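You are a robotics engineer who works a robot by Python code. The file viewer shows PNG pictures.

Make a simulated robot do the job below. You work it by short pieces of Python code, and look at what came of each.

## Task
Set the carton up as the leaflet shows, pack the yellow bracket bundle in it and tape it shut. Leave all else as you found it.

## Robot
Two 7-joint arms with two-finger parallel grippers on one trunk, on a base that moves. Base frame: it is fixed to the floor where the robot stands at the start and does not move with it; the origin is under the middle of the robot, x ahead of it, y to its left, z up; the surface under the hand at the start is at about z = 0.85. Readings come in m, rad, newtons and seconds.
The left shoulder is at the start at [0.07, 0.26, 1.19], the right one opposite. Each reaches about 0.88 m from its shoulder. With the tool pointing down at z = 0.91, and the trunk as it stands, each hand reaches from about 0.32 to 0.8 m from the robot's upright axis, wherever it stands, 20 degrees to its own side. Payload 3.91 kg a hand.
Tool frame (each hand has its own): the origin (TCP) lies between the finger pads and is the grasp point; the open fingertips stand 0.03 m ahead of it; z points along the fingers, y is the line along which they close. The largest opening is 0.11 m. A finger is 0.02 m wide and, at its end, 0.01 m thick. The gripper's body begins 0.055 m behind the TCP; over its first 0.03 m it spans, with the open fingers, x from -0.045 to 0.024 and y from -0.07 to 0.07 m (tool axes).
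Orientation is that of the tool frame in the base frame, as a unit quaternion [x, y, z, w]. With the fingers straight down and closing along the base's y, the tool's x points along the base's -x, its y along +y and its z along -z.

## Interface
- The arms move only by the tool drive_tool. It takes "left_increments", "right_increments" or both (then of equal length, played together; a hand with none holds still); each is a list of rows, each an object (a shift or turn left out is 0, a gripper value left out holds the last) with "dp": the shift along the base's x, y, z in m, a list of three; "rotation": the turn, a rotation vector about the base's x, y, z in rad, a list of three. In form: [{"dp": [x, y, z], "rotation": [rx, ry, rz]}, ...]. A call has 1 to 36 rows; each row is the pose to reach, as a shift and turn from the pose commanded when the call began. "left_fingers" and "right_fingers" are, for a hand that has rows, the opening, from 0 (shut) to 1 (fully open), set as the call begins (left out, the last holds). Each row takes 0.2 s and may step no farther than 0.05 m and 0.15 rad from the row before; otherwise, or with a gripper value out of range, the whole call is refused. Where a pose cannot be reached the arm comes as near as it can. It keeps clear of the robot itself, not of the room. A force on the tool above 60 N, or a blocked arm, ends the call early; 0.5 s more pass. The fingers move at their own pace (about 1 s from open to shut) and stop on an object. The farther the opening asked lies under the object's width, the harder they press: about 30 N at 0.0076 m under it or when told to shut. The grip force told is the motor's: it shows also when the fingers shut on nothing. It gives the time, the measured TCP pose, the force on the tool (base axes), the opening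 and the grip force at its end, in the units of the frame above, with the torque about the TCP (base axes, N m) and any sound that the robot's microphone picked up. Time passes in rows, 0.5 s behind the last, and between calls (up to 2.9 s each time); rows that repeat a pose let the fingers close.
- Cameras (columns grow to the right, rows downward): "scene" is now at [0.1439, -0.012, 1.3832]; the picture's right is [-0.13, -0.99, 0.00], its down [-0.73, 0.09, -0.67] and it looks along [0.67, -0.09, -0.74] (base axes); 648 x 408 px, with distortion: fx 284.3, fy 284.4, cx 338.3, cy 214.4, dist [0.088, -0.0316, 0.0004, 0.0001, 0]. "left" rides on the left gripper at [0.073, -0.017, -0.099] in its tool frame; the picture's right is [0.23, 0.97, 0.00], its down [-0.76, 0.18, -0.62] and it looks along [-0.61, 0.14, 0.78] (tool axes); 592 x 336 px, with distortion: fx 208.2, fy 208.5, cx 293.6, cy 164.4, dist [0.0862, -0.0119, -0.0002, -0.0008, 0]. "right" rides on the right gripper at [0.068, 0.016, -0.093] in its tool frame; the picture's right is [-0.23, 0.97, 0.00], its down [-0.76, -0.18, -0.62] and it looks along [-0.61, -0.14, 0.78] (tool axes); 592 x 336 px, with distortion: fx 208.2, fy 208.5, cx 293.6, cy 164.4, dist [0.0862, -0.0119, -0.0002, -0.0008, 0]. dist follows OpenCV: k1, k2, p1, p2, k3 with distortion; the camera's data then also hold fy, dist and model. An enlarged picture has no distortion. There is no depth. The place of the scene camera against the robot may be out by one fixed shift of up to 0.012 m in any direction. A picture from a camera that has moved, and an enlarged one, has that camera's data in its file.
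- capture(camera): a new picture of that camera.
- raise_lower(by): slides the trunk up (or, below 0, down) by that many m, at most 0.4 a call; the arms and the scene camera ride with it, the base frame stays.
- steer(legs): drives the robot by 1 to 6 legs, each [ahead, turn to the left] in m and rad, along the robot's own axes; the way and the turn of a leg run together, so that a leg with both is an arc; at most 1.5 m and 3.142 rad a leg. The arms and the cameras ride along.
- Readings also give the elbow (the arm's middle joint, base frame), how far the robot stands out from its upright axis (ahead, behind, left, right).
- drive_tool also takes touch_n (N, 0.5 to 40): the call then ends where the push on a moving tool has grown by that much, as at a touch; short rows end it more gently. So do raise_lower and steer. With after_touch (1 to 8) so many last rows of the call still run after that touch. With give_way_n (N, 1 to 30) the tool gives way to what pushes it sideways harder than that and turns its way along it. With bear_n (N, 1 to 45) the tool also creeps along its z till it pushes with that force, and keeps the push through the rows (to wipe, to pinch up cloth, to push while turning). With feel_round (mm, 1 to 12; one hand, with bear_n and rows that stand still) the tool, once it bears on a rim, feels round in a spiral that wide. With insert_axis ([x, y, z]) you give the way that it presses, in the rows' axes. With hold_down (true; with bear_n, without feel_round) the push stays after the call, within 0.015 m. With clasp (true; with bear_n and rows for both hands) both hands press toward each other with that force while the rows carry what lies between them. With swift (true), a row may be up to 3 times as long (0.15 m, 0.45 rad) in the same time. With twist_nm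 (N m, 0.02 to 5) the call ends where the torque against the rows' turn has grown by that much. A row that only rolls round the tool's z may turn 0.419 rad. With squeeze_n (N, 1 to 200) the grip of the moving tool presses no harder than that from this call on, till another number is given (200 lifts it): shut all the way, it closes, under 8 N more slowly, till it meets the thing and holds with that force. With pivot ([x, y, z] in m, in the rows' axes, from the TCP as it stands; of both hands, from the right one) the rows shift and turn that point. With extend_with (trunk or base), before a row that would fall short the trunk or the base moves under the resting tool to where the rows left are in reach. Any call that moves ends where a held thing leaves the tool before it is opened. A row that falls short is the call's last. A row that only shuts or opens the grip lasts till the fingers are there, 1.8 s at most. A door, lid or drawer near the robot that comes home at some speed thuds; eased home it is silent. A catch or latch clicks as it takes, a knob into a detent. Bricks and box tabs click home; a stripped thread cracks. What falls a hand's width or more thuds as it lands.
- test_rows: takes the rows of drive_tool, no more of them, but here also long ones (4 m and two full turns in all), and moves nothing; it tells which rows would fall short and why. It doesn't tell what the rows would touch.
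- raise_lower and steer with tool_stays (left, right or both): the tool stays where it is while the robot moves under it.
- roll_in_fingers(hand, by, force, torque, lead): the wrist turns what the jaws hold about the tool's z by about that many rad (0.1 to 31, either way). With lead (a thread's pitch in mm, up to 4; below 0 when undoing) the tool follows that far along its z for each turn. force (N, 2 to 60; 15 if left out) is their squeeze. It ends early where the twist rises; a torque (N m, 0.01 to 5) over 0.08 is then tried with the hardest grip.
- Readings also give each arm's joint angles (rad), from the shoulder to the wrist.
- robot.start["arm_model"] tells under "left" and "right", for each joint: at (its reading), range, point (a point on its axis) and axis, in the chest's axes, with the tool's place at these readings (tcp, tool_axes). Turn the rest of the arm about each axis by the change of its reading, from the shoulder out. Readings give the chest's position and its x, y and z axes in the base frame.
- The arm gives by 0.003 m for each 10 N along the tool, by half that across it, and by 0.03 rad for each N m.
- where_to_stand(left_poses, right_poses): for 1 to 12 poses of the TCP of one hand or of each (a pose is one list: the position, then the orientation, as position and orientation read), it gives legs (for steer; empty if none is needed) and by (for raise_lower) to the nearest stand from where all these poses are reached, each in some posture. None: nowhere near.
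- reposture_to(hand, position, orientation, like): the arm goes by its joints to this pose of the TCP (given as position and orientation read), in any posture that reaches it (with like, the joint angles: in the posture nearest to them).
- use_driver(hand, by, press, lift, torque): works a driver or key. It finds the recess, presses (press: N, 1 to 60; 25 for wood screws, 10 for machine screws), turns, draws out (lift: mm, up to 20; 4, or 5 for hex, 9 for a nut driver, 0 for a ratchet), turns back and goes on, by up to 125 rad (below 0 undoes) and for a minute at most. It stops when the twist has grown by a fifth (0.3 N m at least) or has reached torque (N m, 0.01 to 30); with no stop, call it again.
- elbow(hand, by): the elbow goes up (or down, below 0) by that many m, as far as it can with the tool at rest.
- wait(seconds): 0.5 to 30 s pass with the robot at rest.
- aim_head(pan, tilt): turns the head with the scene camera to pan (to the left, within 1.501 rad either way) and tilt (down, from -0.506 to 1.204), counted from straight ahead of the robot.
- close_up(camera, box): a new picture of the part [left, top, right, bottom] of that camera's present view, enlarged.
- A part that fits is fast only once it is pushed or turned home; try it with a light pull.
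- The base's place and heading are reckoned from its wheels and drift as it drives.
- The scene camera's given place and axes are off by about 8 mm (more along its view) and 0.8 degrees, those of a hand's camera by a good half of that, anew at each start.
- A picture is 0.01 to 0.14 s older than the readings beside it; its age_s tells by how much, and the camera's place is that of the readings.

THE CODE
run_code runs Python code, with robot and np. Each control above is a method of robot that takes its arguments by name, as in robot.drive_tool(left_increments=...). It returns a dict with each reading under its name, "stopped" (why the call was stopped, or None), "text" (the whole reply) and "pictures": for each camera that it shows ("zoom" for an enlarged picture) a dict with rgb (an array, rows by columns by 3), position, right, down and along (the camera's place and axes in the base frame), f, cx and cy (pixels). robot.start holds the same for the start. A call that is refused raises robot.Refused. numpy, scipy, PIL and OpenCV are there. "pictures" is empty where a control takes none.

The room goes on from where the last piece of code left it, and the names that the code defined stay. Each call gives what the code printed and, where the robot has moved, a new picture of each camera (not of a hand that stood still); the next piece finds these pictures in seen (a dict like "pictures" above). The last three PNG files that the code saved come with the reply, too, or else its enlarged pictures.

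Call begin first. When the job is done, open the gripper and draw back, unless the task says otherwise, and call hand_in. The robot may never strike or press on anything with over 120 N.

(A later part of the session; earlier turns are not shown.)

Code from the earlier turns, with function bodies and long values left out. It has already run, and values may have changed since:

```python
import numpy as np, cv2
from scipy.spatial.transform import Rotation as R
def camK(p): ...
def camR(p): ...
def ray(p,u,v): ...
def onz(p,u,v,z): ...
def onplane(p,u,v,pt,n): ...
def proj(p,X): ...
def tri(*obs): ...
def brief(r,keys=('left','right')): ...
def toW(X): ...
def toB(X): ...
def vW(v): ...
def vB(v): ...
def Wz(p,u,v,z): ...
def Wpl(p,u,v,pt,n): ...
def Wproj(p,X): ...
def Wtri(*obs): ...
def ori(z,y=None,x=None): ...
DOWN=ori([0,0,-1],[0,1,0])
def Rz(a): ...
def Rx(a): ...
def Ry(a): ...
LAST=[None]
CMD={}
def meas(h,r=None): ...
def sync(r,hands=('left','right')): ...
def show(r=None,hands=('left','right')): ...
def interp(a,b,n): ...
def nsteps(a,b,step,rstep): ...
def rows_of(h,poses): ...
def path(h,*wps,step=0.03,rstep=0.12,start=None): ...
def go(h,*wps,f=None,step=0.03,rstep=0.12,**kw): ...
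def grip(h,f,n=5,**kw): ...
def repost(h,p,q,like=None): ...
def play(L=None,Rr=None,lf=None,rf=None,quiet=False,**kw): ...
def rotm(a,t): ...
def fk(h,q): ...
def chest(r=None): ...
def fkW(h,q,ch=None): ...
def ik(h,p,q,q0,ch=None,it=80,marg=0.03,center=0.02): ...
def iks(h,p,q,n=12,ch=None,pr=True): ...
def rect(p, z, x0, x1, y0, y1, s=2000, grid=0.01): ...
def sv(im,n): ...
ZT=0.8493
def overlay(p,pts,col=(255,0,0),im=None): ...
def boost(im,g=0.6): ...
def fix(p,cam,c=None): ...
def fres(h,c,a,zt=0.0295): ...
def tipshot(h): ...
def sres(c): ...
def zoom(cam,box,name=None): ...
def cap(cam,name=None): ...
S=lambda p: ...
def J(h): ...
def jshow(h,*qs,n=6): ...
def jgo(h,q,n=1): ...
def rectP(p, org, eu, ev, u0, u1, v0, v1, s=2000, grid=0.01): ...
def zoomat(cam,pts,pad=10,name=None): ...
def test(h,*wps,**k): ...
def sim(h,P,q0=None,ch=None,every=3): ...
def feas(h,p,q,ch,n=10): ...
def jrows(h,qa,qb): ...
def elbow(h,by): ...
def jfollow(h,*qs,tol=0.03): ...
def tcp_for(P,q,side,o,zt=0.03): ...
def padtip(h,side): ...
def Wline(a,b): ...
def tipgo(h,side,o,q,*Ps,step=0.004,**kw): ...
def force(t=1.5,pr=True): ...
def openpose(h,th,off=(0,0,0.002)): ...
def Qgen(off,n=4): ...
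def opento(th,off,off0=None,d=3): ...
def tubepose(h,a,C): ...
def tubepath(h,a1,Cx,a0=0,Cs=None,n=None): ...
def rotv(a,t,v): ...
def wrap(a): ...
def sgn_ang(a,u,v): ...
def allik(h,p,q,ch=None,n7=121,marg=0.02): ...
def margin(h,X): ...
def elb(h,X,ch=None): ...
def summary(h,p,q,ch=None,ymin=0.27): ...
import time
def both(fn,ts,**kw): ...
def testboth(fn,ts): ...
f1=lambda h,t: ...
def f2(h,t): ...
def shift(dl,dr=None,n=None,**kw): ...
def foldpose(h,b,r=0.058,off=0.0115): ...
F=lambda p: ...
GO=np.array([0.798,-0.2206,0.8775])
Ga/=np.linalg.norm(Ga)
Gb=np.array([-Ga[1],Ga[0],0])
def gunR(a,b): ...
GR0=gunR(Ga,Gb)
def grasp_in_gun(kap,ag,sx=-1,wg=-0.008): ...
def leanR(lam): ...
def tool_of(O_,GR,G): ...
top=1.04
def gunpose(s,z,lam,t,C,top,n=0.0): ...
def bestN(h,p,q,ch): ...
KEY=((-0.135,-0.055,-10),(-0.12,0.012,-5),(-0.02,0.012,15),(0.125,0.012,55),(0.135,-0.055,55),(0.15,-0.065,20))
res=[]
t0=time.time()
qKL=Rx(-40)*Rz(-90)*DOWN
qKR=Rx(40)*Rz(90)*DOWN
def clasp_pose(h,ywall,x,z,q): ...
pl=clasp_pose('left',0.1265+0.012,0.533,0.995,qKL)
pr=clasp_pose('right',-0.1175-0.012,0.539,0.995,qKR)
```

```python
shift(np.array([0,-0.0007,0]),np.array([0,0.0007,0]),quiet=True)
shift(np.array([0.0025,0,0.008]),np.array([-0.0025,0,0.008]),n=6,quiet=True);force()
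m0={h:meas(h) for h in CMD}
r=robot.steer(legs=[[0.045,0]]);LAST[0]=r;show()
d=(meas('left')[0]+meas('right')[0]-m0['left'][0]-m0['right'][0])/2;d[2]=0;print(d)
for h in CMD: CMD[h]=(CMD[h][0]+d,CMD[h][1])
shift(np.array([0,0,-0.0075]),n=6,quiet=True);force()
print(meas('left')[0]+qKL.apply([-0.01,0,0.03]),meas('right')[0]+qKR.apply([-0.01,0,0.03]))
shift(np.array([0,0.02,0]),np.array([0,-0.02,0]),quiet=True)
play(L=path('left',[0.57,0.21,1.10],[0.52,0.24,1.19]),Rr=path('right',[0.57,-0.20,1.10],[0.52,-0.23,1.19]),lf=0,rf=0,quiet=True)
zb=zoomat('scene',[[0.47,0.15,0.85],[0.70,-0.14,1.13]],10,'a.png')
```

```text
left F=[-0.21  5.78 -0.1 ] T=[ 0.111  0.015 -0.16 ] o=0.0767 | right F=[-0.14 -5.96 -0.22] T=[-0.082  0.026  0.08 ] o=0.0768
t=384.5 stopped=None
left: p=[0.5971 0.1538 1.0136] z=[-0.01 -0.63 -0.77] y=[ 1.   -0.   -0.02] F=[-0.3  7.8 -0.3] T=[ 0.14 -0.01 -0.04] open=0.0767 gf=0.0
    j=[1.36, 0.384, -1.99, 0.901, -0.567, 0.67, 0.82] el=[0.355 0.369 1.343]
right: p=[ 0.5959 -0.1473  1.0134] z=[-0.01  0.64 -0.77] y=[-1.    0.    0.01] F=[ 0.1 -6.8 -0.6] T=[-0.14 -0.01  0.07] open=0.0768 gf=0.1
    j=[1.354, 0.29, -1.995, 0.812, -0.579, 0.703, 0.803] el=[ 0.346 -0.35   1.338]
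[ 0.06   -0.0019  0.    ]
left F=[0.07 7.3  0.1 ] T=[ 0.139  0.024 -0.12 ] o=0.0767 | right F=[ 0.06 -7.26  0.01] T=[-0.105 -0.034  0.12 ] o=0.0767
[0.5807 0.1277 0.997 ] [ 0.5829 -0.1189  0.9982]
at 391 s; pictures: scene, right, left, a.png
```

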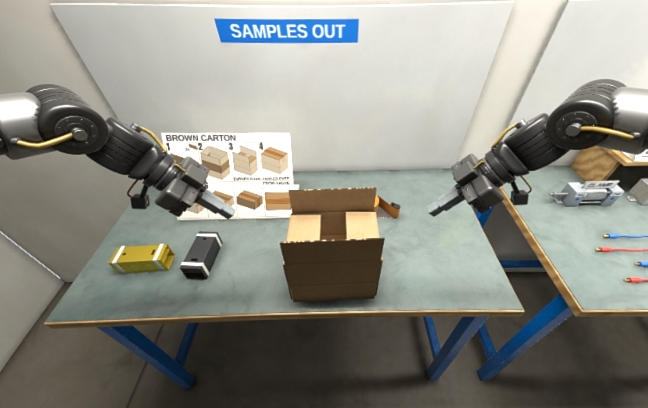

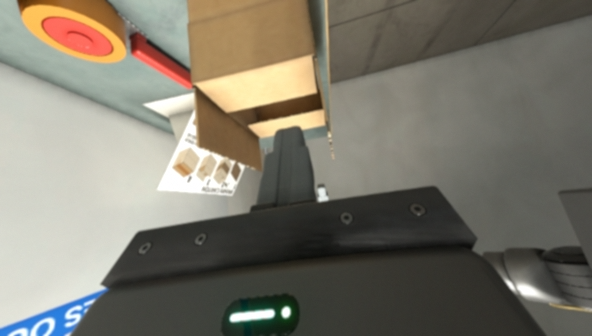

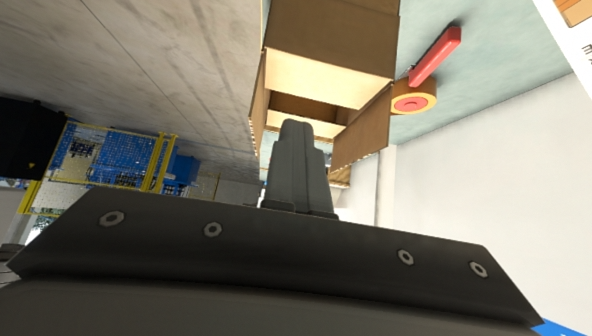

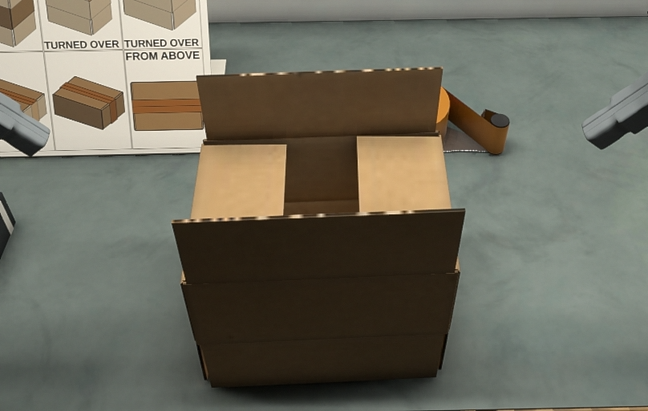

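```python
force(1);print({h:CMD[h][0]-meas(h)[0] for h in CMD});sync(LAST[0]);print(chest())
print('near bottom',Wz(zb,211,387,ZT),Wz(zb,437,377,ZT))
for n,uv in dict(nl=(172,221),nr=(465,209),fl=(196,75),fr=(442,68)).items(): print(n,Wz(zb,*uv,1.122))
for n,uv in dict(crL=(182,284),crR=(459,272),fl=(206,140),fr=(437,133)).items(): print(n,Wz(zb,*uv,1.036))
print('roller',Wz(zb,495,118,0.903),'leaf',Wz(zb,219,153,ZT))
```

```text
left F=[-0.19  0.31  0.21] T=[ 0.022  0.028 -0.01 ] o=0.0 | right F=[ 0.15 -0.02 -0.11] T=[-0.013  0.006  0.01 ] o=0.0002
{'left': array([ 0.0128, -0.001 , -0.0014]), 'right': array([ 0.0133, -0.0008, -0.0037])}
(array([-0.0758,  0.0012,  1.4322]), array([[ 0.9998,  0.023 , -0.0002],
       [-0.023 ,  0.9998,  0.    ],
       [ 0.0002,  0.    ,  1.    ]]))
near bottom [0.4649 0.121  0.8493] [ 0.473  -0.1142  0.8493]
nl [0.4664 0.1211 1.122 ]
nr [ 0.4755 -0.1125  1.122 ]
fl [0.6421 0.1213 1.122 ]
fr [ 0.649  -0.1123  1.122 ]
crL [0.4654 0.1251 1.036 ]
crR [ 0.4746 -0.117   1.036 ]
fl [0.6403 0.1218 1.036 ]
fr [ 0.6471 -0.115   1.036 ]
roller [ 0.8053 -0.2178  0.903 ] leaf [0.799  0.1425 0.8493]
at 392 s; pictures: scene
```

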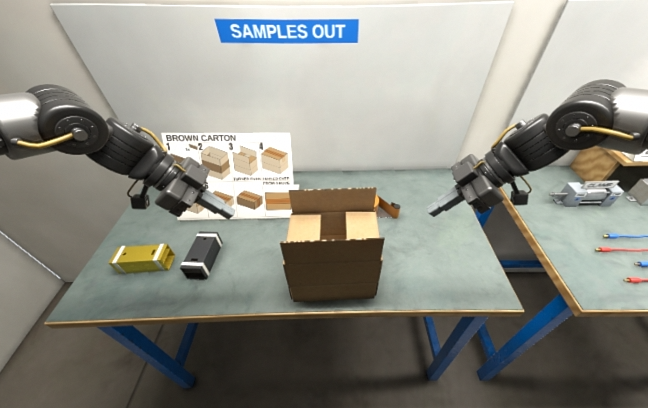

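```python
def drive(legs,**kw):
    r=robot.steer(legs=[[float(a),float(b)] for a,b in legs],**kw)
    if r['stopped']: print('STOP',r['stopped'])
    r=robot.wait(seconds=2);sync(r);c,C=chest();print('chest',np.round(c,4),'heading',round(np.degrees(np.arctan2(C[1,0],C[0,0])),2));return r
drive([[0.10,0]])
zb=zoomat('scene',[[0.45,0.15,0.85],[0.68,-0.14,1.13]],10,'a.png')
```

```text
chest [ 0.0248 -0.0008  1.432 ] heading -1.34
at 396 s; pictures: scene, right, left, a.png
```

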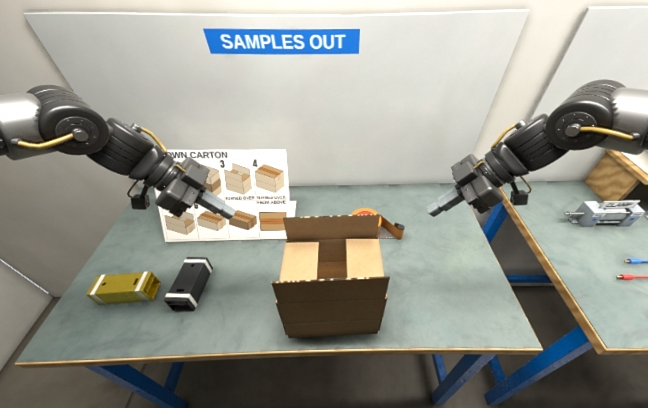

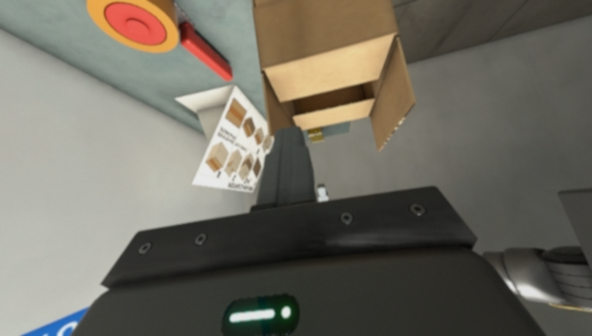

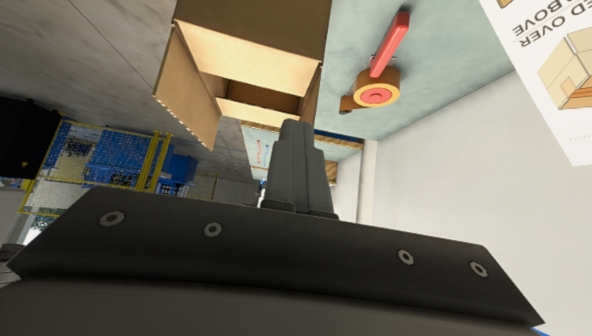

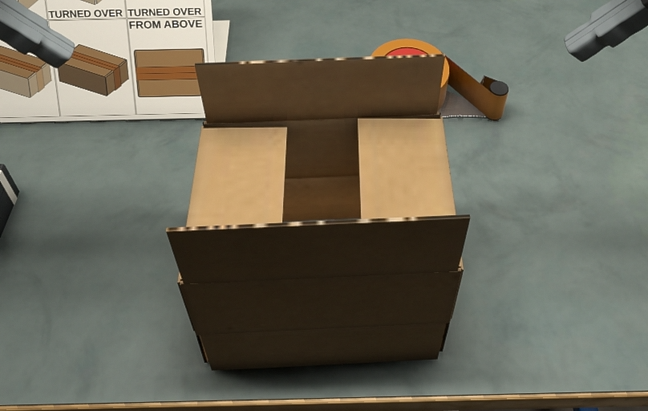

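```python
print('near bottom',Wz(zb,211,370,ZT),Wz(zb,438,359,ZT))
for n,uv in dict(nl=(166,229),nr=(469,216),fl=(195,64),fr=(443,56)).items(): print(n,Wz(zb,*uv,1.122))
for n,uv in dict(crL=(179,283),crR=(463,269),fl=(205,124),fr=(436,116)).items(): print(n,Wz(zb,*uv,1.036))
print('roller',Wz(zb,499,88,0.903),'leaf',Wz(zb,222,120,ZT))
pr=cap('right');pl=cap('left')
print(Wtri((zb,469,216),(pr,415,102)),Wtri((zb,166,229),(pl,155,95)))
LF=dict(cx=0.556,cy=0.004,hw=0.084,zh=1.035)
def lfold(h,b,r=0.058,off=0.0125):
    s=1 if h=='left' else -1;br=np.radians(b)
    dy=-s*0.010*np.clip(1-b/50,0,1)
    T=np.array([LF['cx']+s*(LF['hw']-r*np.sin(br)+(off+0.004*np.clip(1-b/40,0,1))*np.cos(br)),LF['cy']+dy,LF['zh']+r*np.cos(br)+0.009*np.sin(br)])
    q=qKL if s>0 else qKR
    return (T-q.apply([0,0,0.03]),q)
for h in CMD:
    for b in (-15,45,90): print(h,b,np.round(lfold(h,b)[0],3),summary(h,*lfold(h,b)))
```

```text
near bottom [0.4646 0.121  0.8493] [ 0.4727 -0.1141  0.8493]
nl [0.4663 0.1216 1.122 ]
nr [ 0.4745 -0.1121  1.122 ]
fl [0.6406 0.1207 1.122 ]
fr [ 0.6476 -0.1114  1.122 ]
crL [0.4657 0.125  1.036 ]
crR [ 0.4753 -0.1179  1.036 ]
fl [0.6384 0.1224 1.036 ]
fr [ 0.6455 -0.1127  1.036 ]
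roller [ 0.8005 -0.2238  0.903 ] leaf [0.7959 0.1417 0.8493]
(array([ 0.4746, -0.1131,  1.1197]), array([0.0013, 0.0013])) (array([0.4687, 0.1214, 1.1203]), array([0.0014, 0.0014]))
left -15 [0.671 0.013 1.112]  N: ez[-0.14,0.02] best m=0.66 ez=-0.05 j=[ 1.5  0.3 -1.8  1.1 -0.7  0.4  1. ] F: ez[-0.18,-0.18] best m=0.04 ez=-0.18 j=[ 1.  -0.4  1.   0.8 -1.4 -1.8 -0.4]
left 45 [0.608 0.022 1.105]  N: ez[-0.18,0.04] best m=0.75 ez=-0.06 j=[ 1.4  0.4 -1.7  1.4 -0.7  0.2  1.1]
left 90 [0.582 0.023 1.067]  N: ez[-0.22,0.02] best m=0.77 ez=-0.08 j=[ 1.4  0.4 -1.8  1.5 -0.6  0.2  1.1]
right -15 [ 0.441 -0.005  1.112]  N: ez[-0.22,0.06] best m=0.49 ez=-0.11 j=[ 1.3  0.5 -1.6  2.  -0.8 -0.2  1.3]
right 45 [ 0.504 -0.014  1.105]  N: ez[-0.20,0.06] best m=0.71 ez=-0.08 j=[ 1.4  0.4 -1.7  1.8 -0.7 -0.   1.2]
right 90 [ 0.53  -0.015  1.067]  N: ez[-0.23,0.02] best m=0.80 ez=-0.09 j=[ 1.3  0.4 -1.8  1.6 -0.6  0.   1.1]
at 396 s; pictures: none, as the robot has not moved
```

```python
qKL2=Rx(-33)*Rz(-90)*DOWN;qKR2=Rx(33)*Rz(90)*DOWN
def lfold(h,b,r=0.058,off=0.0125):
    s=1 if h=='left' else -1;br=np.radians(b)
    dy=-s*0.007*np.clip(1-b/50,0,1)
    T=np.array([LF['cx']+s*(LF['hw']-r*np.sin(br)+(off+0.004*np.clip(1-b/40,0,1))*np.cos(br)),LF['cy']+dy,LF['zh']+r*np.cos(br)+0.009*np.sin(br)])
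    q=qKL2 if s>0 else qKR2
    return (T-q.apply([0,0,0.03]),q)
a=lfold('left',-15);b=lfold('right',-15)
r=play(L=path('left',(a[0]+[0,0.08,0.07],a[1]),a[0]+[0,0.02,0.05],a),Rr=path('right',(b[0]+[0,-0.08,0.07],b[1]),b[0]+[0,-0.02,0.05],b))
cap('scene','a.png')
if not r['bad']:
    both(lfold,np.arange(-10,46,5),quiet=True);force()
```

```text
t=399.7 stopped=None
left: p=[0.6734 0.0145 1.117 ] z=[-0.   -0.55 -0.84] y=[ 1. -0. -0.] F=[-0.3 -0.2 -0.2] T=[ 0.01 -0.02 -0.03] open=0.0 gf=23.4
    j=[1.546, 0.201, -1.904, 1.08, -0.75, 0.456, 1.077] el=[0.477 0.297 1.411]
right: p=[ 0.4422 -0.0072  1.1149] z=[ 0.    0.55 -0.84] y=[-1.  0. -0.] F=[ 0.4  0.3 -0.6] T=[-0.02 -0.01 -0.01] open=0.0002 gf=23.4
    j=[1.487, 0.372, -1.812, 2.035, -0.773, -0.192, 1.515] el=[ 0.448 -0.38   1.389]
left F=[7.45 1.   0.17] T=[ 0.019 -0.225  0.06 ] o=0.0 | right F=[-7.66 -1.04  0.11] T=[-0.029  0.222  0.07 ] o=0.0002
at 404 s; pictures: scene, right, left, a.png
```

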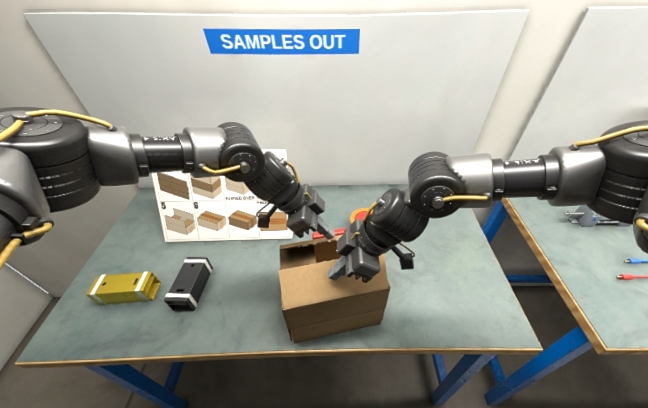

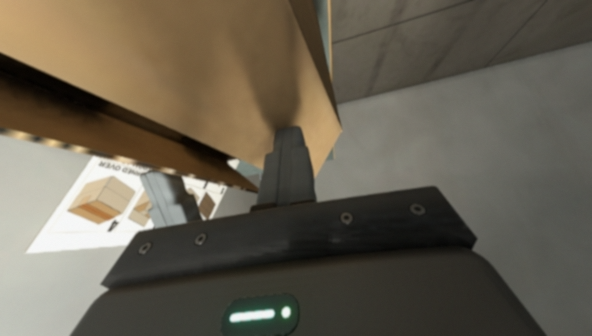

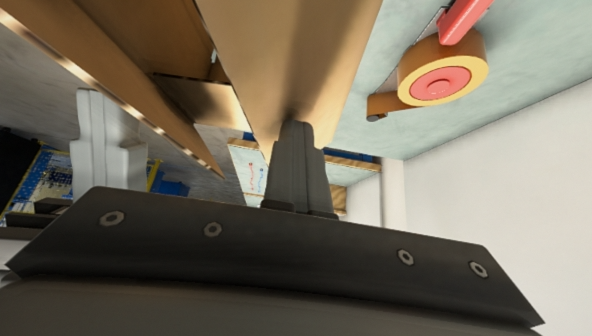

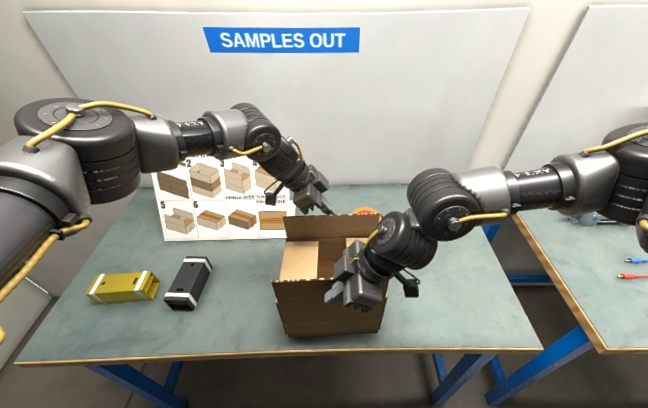

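```python
zb=zoomat('scene',[[0.43,0.16,0.85],[0.70,-0.16,1.10]],10,'a.png')
```

```text
at 404 s; pictures: a.png
```

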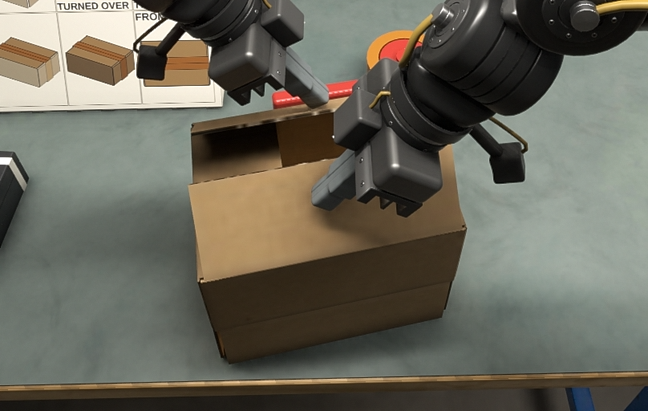

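```python
A=Wz(zb,201,281,1.036);B=Wz(zb,465,227,1.036);print(A,B,np.degrees(np.arctan2(B[0]-A[0],A[1]-B[1])))
A2=Wz(zb,229,362,ZT);B2=Wz(zb,443,318,ZT);print(A2,B2,np.degrees(np.arctan2(B2[0]-A2[0],A2[1]-B2[1])))
for h in CMD: p,q=meas(h);print(h,p+q.apply([0,0,0.03]))
force(2)
zb2=zoomat('scene',[[0.43,0.16,0.85],[0.70,-0.16,1.10]],10,'a.png')
```

```text
[0.4524 0.108  1.036 ] [ 0.5014 -0.1272  1.036 ] 11.75469951077192
[0.4531 0.1045 0.8493] [ 0.4971 -0.1262  0.8493] 10.792542063838992
left [0.6125 0.0034 1.0886]
right [0.5027 0.0051 1.084 ]
left F=[ 6.51  1.04 -0.01] T=[ 0.023 -0.171  0.03 ] o=0.0 | right F=[-7.08 -1.18  0.07] T=[-0.036  0.178  0.07 ] o=0.0002
at 406 s; pictures: scene, a.png
```

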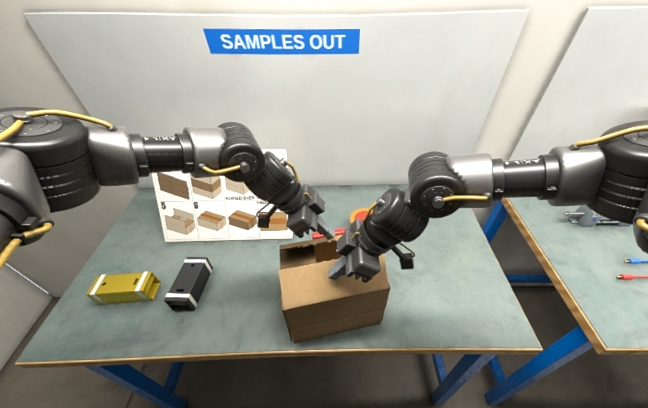

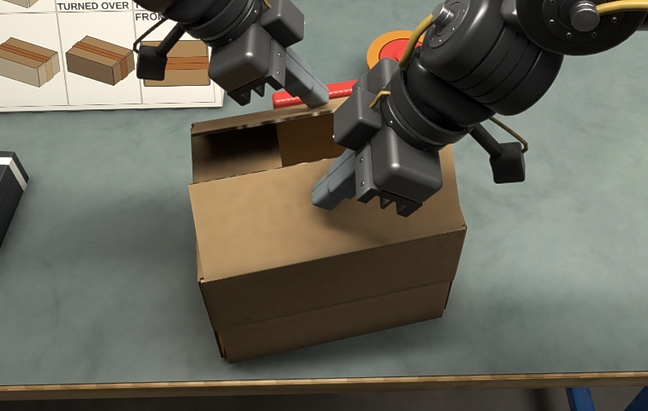

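```python
def lfold2(h,b,dy):
    s=1 if h=='left' else -1;p,q=lfold(h,max(b,50));p0,_=lfold(h,b);p0=p0.copy();p0[1]=p[1]-s*dy;return (p0,q)
both(lambda h,t:lfold2(h,45+5*t,0.001+0.008*t),np.linspace(0,1,9)[1:],quiet=True);force()
zb=zoomat('scene',[[0.43,0.16,0.85],[0.70,-0.16,1.10]],10,'a.png')
both(lambda h,b:lfold2(h,b,0.009),np.arange(54,83,4),quiet=True);force()
zb=zoomat('scene',[[0.43,0.16,0.85],[0.70,-0.16,1.10]],10,'b.png')
```

```text
left F=[4.11 2.67 1.59] T=[ 0.012 -0.07   0.01 ] o=0.0 | right F=[-4.72 -3.11  2.25] T=[-0.071  0.124  0.02 ] o=0.0002
left F=[3.82 0.09 2.65] T=[-0.052 -0.132  0.06 ] o=0.0 | right F=[-5.7  -0.2   3.97] T=[0.04  0.139 0.04 ] o=0.0002
at 413 s; pictures: scene, right, left, a.png, b.png
```

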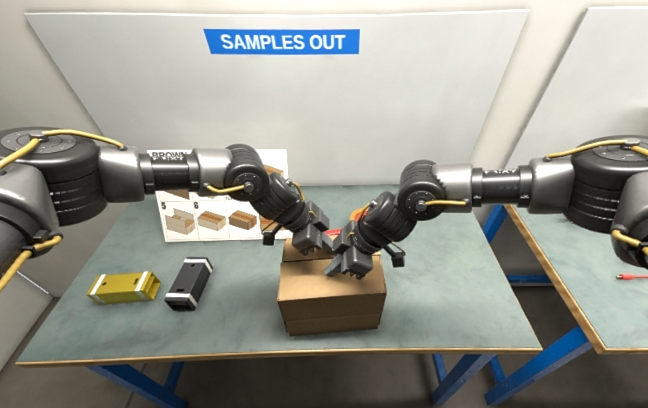

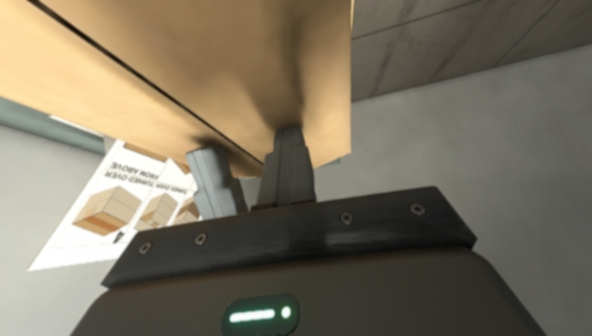

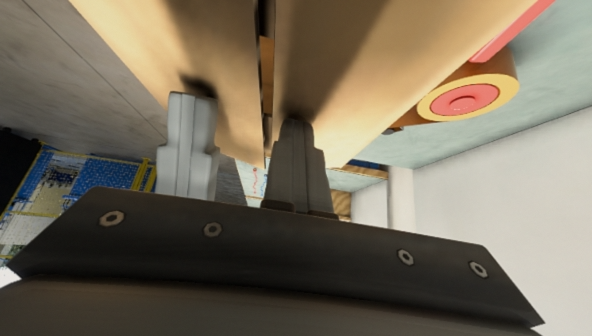

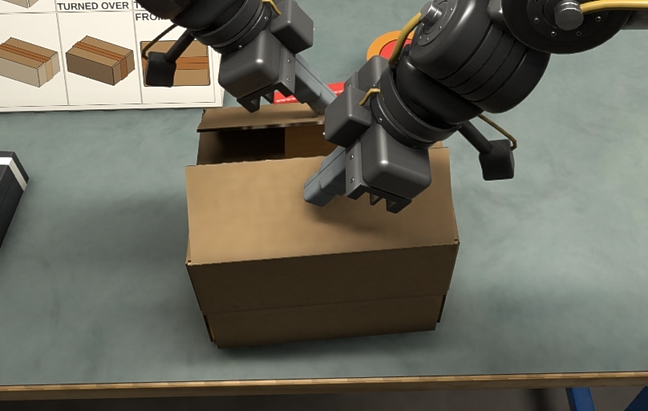

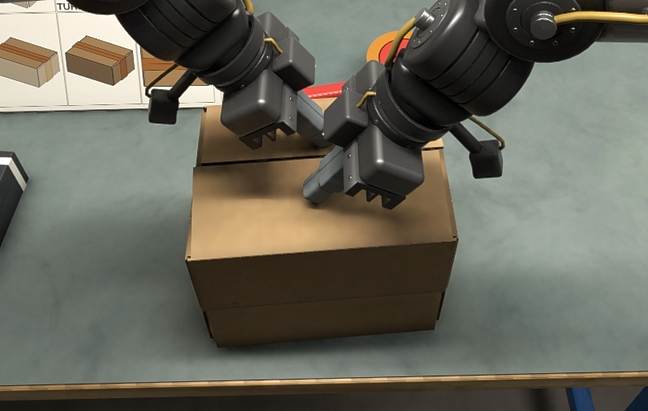

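```python
shift(np.array([-0.001,0,-0.004]),np.array([-0.003,0,-0.004]),quiet=True);force(1)
for k in range(14):
    shift(np.array([0,0,-0.0012]),quiet=True);o=force(1)
    zs=[round(float((meas(h)[0]+meas(h)[1].apply([0.01,0,0.03]))[2]),4) for h in CMD];print('   corner z',zs)
    if min(o['left'][0][2],o['right'][0][2])>6.5 or max(o['left'][0][2],o['right'][0][2])>10: break
zb=zoomat('scene',[[0.43,0.16,0.85],[0.70,-0.16,1.10]],10,'a.png')
```

```text
left F=[1.1  0.45 3.06] T=[-0.006 -0.013 -0.01 ] o=0.0 | right F=[-1.18 -0.67  4.51] T=[0.035 0.022 0.04 ] o=0.0002
left F=[0.5  1.12 2.89] T=[0.019 0.006 0.   ] o=0.0 | right F=[-1.15 -0.53  4.4 ] T=[ 0.038 -0.019 -0.01 ] o=0.0002
   corner z [1.048, 1.0459]
left F=[-0.48  0.71  2.84] T=[-0.05   0.058 -0.04 ] o=0.0 | right F=[ 0.5  -0.23  4.18] T=[ 0.059 -0.054 -0.01 ] o=0.0002
   corner z [1.0461, 1.0453]
left F=[-1.43 -0.74  2.98] T=[-0.05   0.089 -0.05 ] o=0.0 | right F=[ 0.68 -0.08  4.13] T=[ 0.05  -0.026  0.   ] o=0.0002
   corner z [1.0467, 1.0448]
left F=[-1.21 -0.28  3.04] T=[-0.069  0.051  0.02 ] o=0.0 | right F=[ 0.87 -0.08  4.15] T=[ 0.008 -0.092 -0.01 ] o=0.0002
   corner z [1.0434, 1.0428]
left F=[-1.07 -0.43  2.83] T=[-0.056  0.045 -0.03 ] o=0.0 | right F=[1.14 0.14 4.26] T=[ 0.04  -0.061 -0.03 ] o=0.0002
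   corner z [1.042, 1.0411]
left F=[-0.94 -0.93  3.14] T=[-0.04   0.061  0.02 ] o=0.0 | right F=[1.23 1.07 3.92] T=[ 0.06  -0.023 -0.02 ] o=0.0002
   corner z [1.0405, 1.0399]
left F=[-0.99 -1.03  2.66] T=[-0.05   0.026 -0.03 ] o=0.0 | right F=[0.72 1.62 4.07] T=[ 0.063 -0.032  0.   ] o=0.0002
   corner z [1.0392, 1.0389]
left F=[-0.42 -0.84  2.92] T=[-0.06   0.023  0.01 ] o=0.0 | right F=[0.77 1.09 5.13] T=[ 0.111  0.015 -0.03 ] o=0.0002
   corner z [1.0388, 1.0376]
left F=[-0.24 -0.32  4.73] T=[-0.07  -0.012 -0.01 ] o=0.0 | right F=[ 0.44 -0.38  7.22] T=[ 0.022 -0.003  0.01 ] o=0.0002
   corner z [1.0378, 1.0374]
left F=[-1.74  0.22  7.37] T=[-0.037  0.051 -0.03 ] o=0.0 | right F=[ 1.16 -1.13  8.77] T=[ 0.047 -0.048  0.01 ] o=0.0002
   corner z [1.0378, 1.0375]
at 431 s; pictures: scene, right, left, a.png
```

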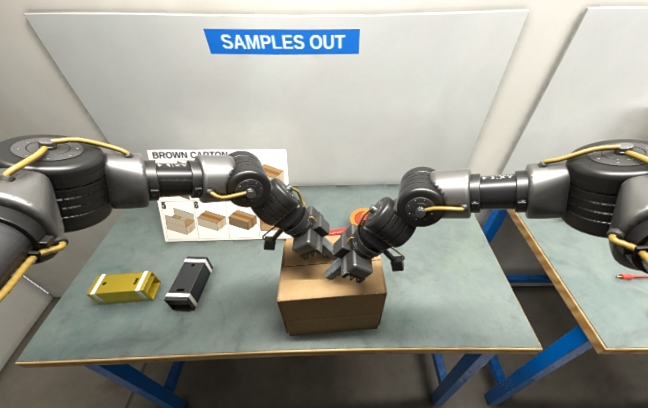

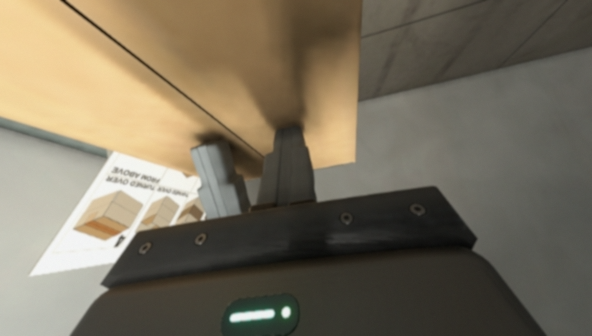

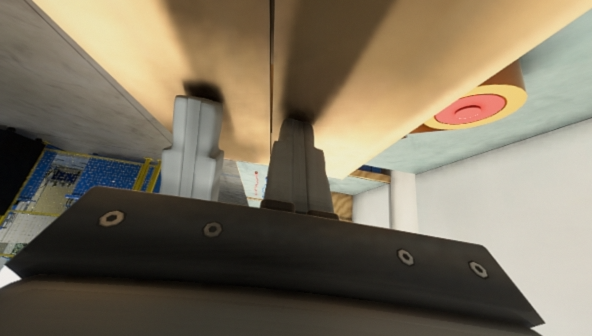

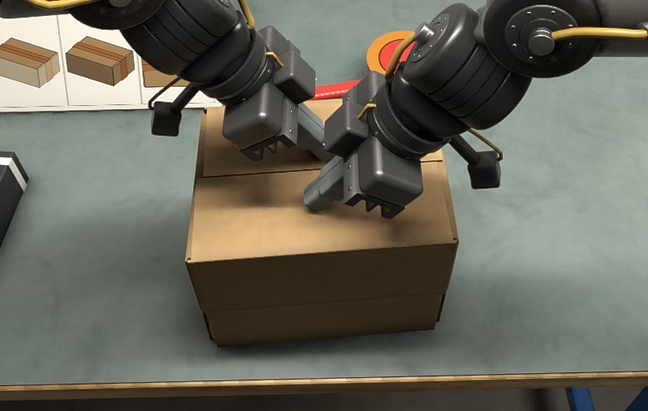

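```python
for n,uv in dict(nl=(187,263),nr=(458,242),fl=(205,108),sl=(196,178),sr=(443,160)).items(): print(n,Wz(zb,*uv,1.038))
force(30);force(30)
both(lambda h,b:lfold2(h,b,0.009),np.arange(88,44,-4),quiet=True)
play(L=path('left',[0.60,0.06,1.16],[0.55,0.24,1.2]),Rr=path('right',[0.51,-0.05,1.16],[0.52,-0.23,1.2]),quiet=True)
zb=zoomat('scene',[[0.43,0.16,0.85],[0.70,-0.16,1.10]],10,'a.png')
```

```text
nl [0.4678 0.1219 1.038 ]
nr [ 0.4847 -0.1185  1.038 ]
fl [0.6432 0.1265 1.038 ]
sl [0.5562 0.1251 1.038 ]
sr [ 0.5738 -0.1154  1.038 ]
left F=[-1.86  0.22  7.27] T=[-0.094  0.064 -0.02 ] o=0.0 | right F=[ 1.12 -0.89  8.47] T=[ 0.031 -0.095 -0.02 ] o=0.0002
left F=[-1.73  0.11  7.19] T=[-0.063  0.032 -0.02 ] o=0.0 | right F=[ 1.2  -0.63  8.49] T=[ 0.078 -0.048 -0.04 ] o=0.0002
at 497 s; pictures: scene, right, left, a.png
```

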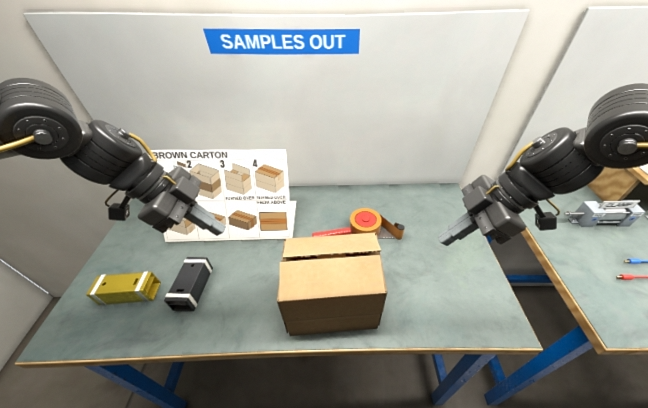

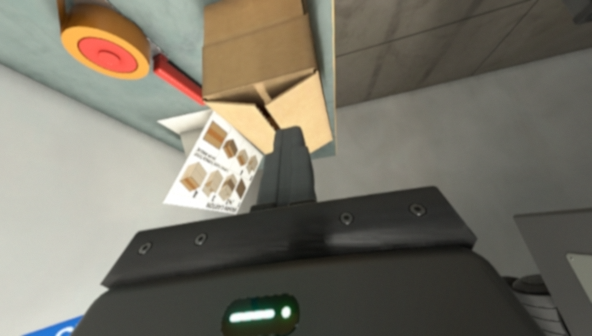

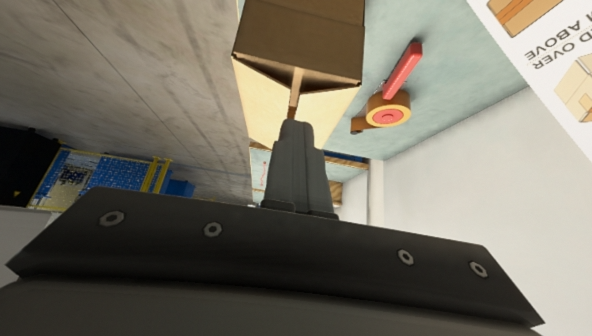

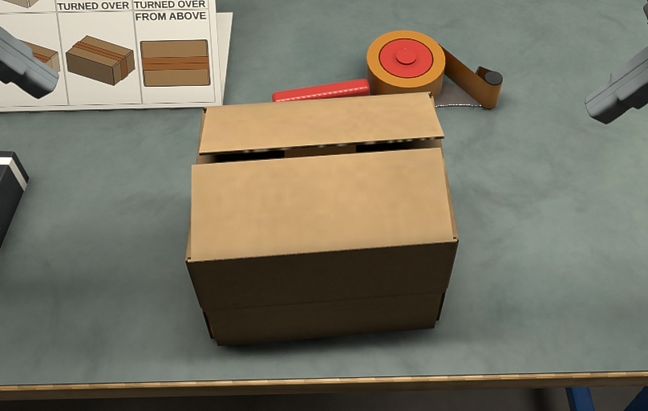

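```python
G=grasp_in_gun(0,-0.180,+1,-0.008)
pk=tool_of(GO,GR0,G);print(pk[0],pk[1].as_matrix())
for cx in (0.12,0.17,0.2):
    for zc in (1.43,1.33,1.25):
        ch=(np.array([cx,0,zc]),np.eye(3));print(cx,zc,summary('right',*pk,ch)[:75],'|',summary('right',pk[0]+[0,0,0.2],pk[1],ch)[:75])
```

```text
[ 0.7956 -0.0383  0.8855] [[ 0.172  -0.9851  0.    ]
 [-0.9851 -0.172  -0.    ]
 [ 0.      0.     -1.    ]]
0.12 1.43 none |  N: ez[-0.11,-0.11] best m=0.17 ez=-0.11 j=[ 1.2 -0.2 -0.1  0.4 -0.9 -1.5 -
0.12 1.33 none |  F: ez[-0.15,-0.05] best m=0.15 ez=-0.05 j=[ 1.4 -0.2  0.1  0.3 -1.2 -1.7 -
0.12 1.25  N: ez[-0.14,-0.11] best m=0.17 ez=-0.11 j=[ 1.2 -0.2 -0.2  0.3 -0.8 -1.4 - | none
0.17 1.43 none |  N: ez[-0.04,0.03] best m=0.25 ez=-0.01 j=[ 1.6 -0.1 -2.1  0.8 -1.2  0.3  0
0.17 1.33  N: ez[-0.22,-0.07] best m=0.22 ez=-0.17 j=[ 1.  -0.2 -0.4  0.4 -1.1 -1.2 - |  N: ez[0.04,0.11] best m=0.27 ez=0.08 j=[ 1.8 -0.1 -2.2  1.  -1.1  0.6  1. 
0.17 1.25  N: ez[-0.14,0.02] best m=0.24 ez=-0.03 j=[ 1.5 -0.2 -2.1  0.7 -1.2  0.3  0 |  N: ez[0.10,0.16] best m=0.25 ez=0.13 j=[ 2.  -0.1 -2.2  1.  -1.2  0.7  1. 
0.2 1.43  N: ez[-0.26,-0.21] best m=0.21 ez=-0.23 j=[ 0.8 -0.2 -0.5  0.5 -0.6 -1.2 - |  N: ez[-0.05,0.06] best m=0.32 ez=0.01 j=[ 1.6 -0.1 -2.1  1.1 -1.1  0.3  1.
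0.2 1.33  N: ez[-0.22,-0.04] best m=0.27 ez=-0.09 j=[ 1.3 -0.1 -1.9  0.7 -1.2  0.1   |  N: ez[0.05,0.14] best m=0.33 ez=0.09 j=[ 1.9 -0.1 -2.2  1.2 -1.1  0.5  1.1
0.2 1.25  N: ez[-0.06,0.04] best m=0.32 ez=-0.01 j=[ 1.6 -0.1 -2.1  1.  -1.1  0.3  1 |  N: ez[0.12,0.19] best m=0.32 ez=0.15 j=[ 2.  -0.1 -2.2  1.2 -1.1  0.6  1.1
at 497 s; pictures: none, as the robot has not moved
```

```python
r=play(L=path('left',([0.47,0.30,1.22],Rz(-90)*DOWN)),Rr=path('right',([0.47,-0.24,1.25],pk[1])),lf=0.4,rf=0.45)
drive([[0.195,0]])
r=robot.raise_lower(by=-0.14);force(1);sync(LAST[0]);show()
```

```text
t=498.7 stopped=None
left: p=[0.4716 0.3006 1.224 ] z=[ 0.   -0.01 -1.  ] y=[1. 0. 0.] F=[ 0.4 -0.3 -0.1] T=[ 0.01 -0.03 -0.01] open=0.0441 gf=0.1
    j=[2.046, 0.806, -2.053, 2.176, -1.279, 0.194, 1.347] el=[0.365 0.503 1.551]
right: p=[ 0.4708 -0.2428  1.2534] z=[ 0.  0. -1.] y=[-0.99 -0.17  0.  ] F=[-0.2  0.6  0.7] T=[-0.02 -0.01  0.  ] open=0.0493 gf=0.0
    j=[2.063, 0.59, -1.974, 2.142, -1.253, 0.279, 1.318] el=[ 0.381 -0.455  1.58 ]
chest [ 0.2237 -0.0058  1.4326] heading -1.29
left F=[ 0.32 -0.1   0.04] T=[-0.029 -0.009  0.01 ] o=0.0441 | right F=[-0.18 -0.03 -0.43] T=[ 0.016 -0.016  0.   ] o=0.0493
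t=506.1 stopped=None
left: p=[0.67   0.2976 1.0829] z=[ 0.   -0.01 -1.  ] y=[1. 0. 0.] F=[ 0.7 -1.   0.1] T=[-0.03 -0.01  0.01] open=0.0441 gf=0.1
    j=[2.037, 0.806, -2.053, 2.175, -1.278, 0.187, 1.346] el=[0.564 0.501 1.408]
right: p=[ 0.67   -0.246   1.1139] z=[-0.  0. -1.] y=[-0.98 -0.17  0.  ] F=[ 0.5 -0.3  1. ] T=[ 0.02 -0.02  0.  ] open=0.0493 gf=0.1
    j=[2.059, 0.59, -1.976, 2.138, -1.251, 0.274, 1.312] el=[ 0.578 -0.458  1.44 ]
at 506 s; pictures: scene, right, left
```

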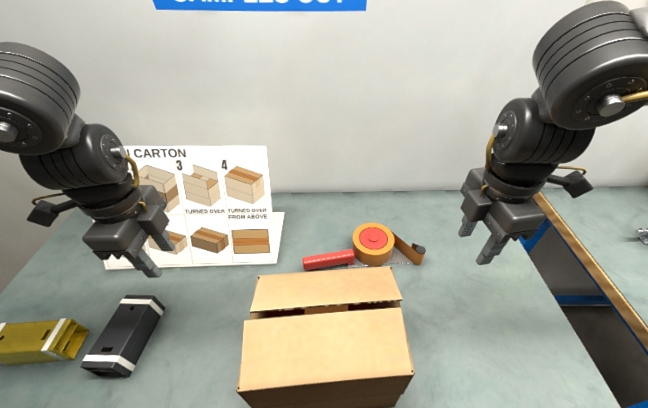

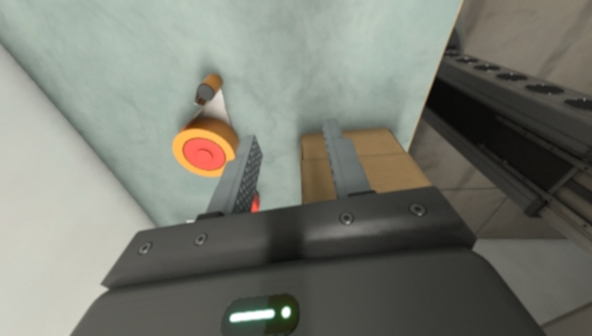

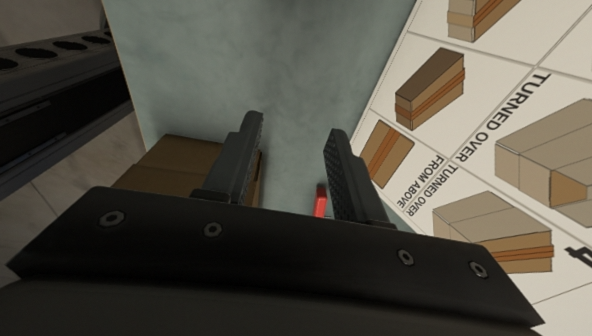

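```python
r=go('right',[0.79,-0.2,1.08],pk[0]+[0,0,0.11]);grip('right',0.45,2,quiet=True)
pr=zoom('right',[120,0,470,200]);ps=zoomat('scene',[[0.76,0.09,0.85],[0.9,-0.25,0.92]],5,'b.png')
im=rect(pr,0.893,0.75,0.91,-0.20,0.09,3000);sv(im,'a.png')
print(Wz(ps,0,0,0.9))
```

```text
t=509.5 stopped=None
right: p=[ 0.7959 -0.037   0.9975] z=[ 0.  0. -1.] y=[-0.98 -0.17  0.  ] F=[ 0.8 -0.3  0.4] T=[-0.   -0.03  0.01] open=0.0493 gf=0.0
    j=[1.731, -0.068, -2.046, 1.239, -1.154, 0.305, 1.134] el=[ 0.662 -0.22   1.341]
[0.9786 0.1192 0.9   ]
at 510 s; pictures: scene, right, b.png, a.png
```

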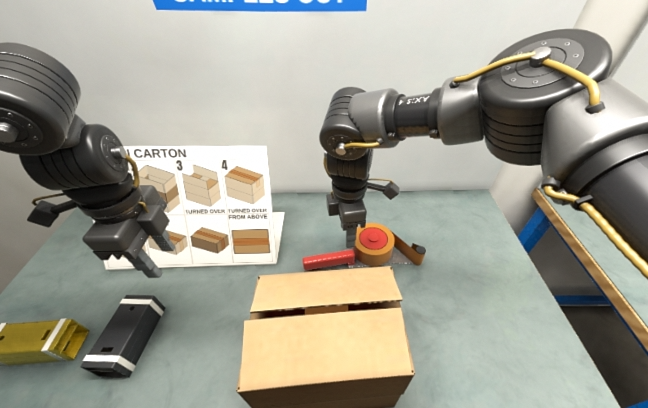

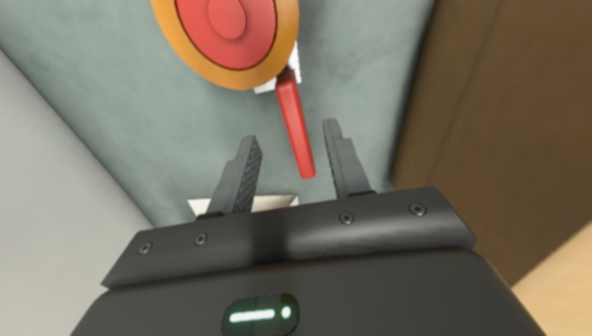

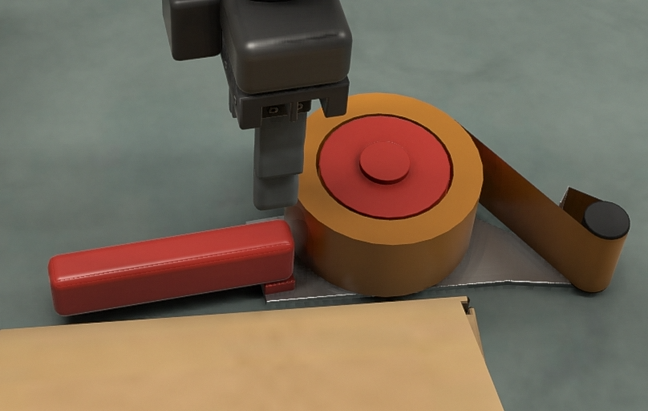

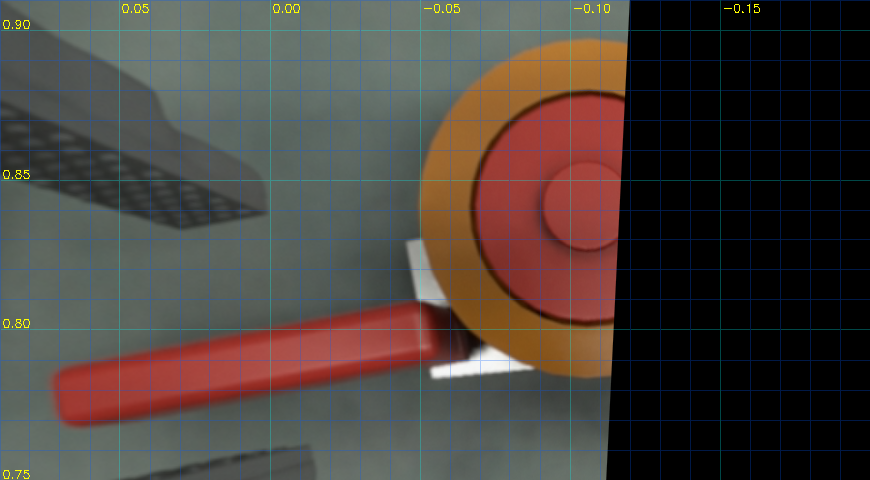

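```python
GO=GO+np.array([0.001,0.0005,0]);pk=tool_of(GO,GR0,G)
r=go('right',pk[0]+[0,0,0.045],f=0.35,step=0.02,quiet=True)
r=go('right',pk[0],step=0.005,touch_n=4)
if not r['bad']:
    grip('right',0.0,6);force()
    PICK=meas('right')
    go('right',CMD['right'][0]+[0,0,0.02],step=0.003);force()
    zoomat('scene',[[0.76,0.09,0.85],[0.9,-0.25,0.95]],5,'b.png')
```

```text
t=513.6 stopped=None
right: p=[ 0.7958 -0.0375  0.887 ] z=[ 0.  0. -1.] y=[-0.98 -0.17  0.  ] F=[0.2 0.2 0.5] T=[-0.04  0.03  0.02] open=0.0382 gf=0.0
    j=[1.517, -0.122, -2.136, 1.049, -1.049, 0.22, 1.049] el=[ 0.662 -0.205  1.262]
t=515.3 stopped=None
right: p=[ 0.7956 -0.0374  0.8869] z=[-0.    0.01 -1.  ] y=[-0.98 -0.17  0.  ] F=[-0.2  0.7  0.3] T=[-0.06  0.14 -0.03] open=0.0216 gf=30.6
    j=[1.517, -0.122, -2.135, 1.049, -1.045, 0.22, 1.047] el=[ 0.66  -0.203  1.256]
left F=[ 0.11 -0.05  0.14] T=[-0.025  0.013  0.02 ] o=0.0441 | right F=[-0.27 -0.26  0.62] T=[0.211 0.194 0.01 ] o=0.0216
t=518.5 stopped=None
right: p=[ 0.7961 -0.0369  0.9055] z=[-0.    0.01 -1.  ] y=[-0.98 -0.17  0.  ] F=[-0.5 -0.1 -3.7] T=[0.23 0.1  0.01] open=0.0216 gf=29.6
    j=[1.552, -0.105, -2.107, 1.096, -1.072, 0.22, 1.065] el=[ 0.662 -0.207  1.273]
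left F=[ 0.04 -0.32 -0.07] T=[ 0.016  0.016 -0.01 ] o=0.0441 | right F=[-0.04 -0.19 -4.05] T=[0.223 0.156 0.01 ] o=0.0216
at 520 s; pictures: scene, right, b.png
```

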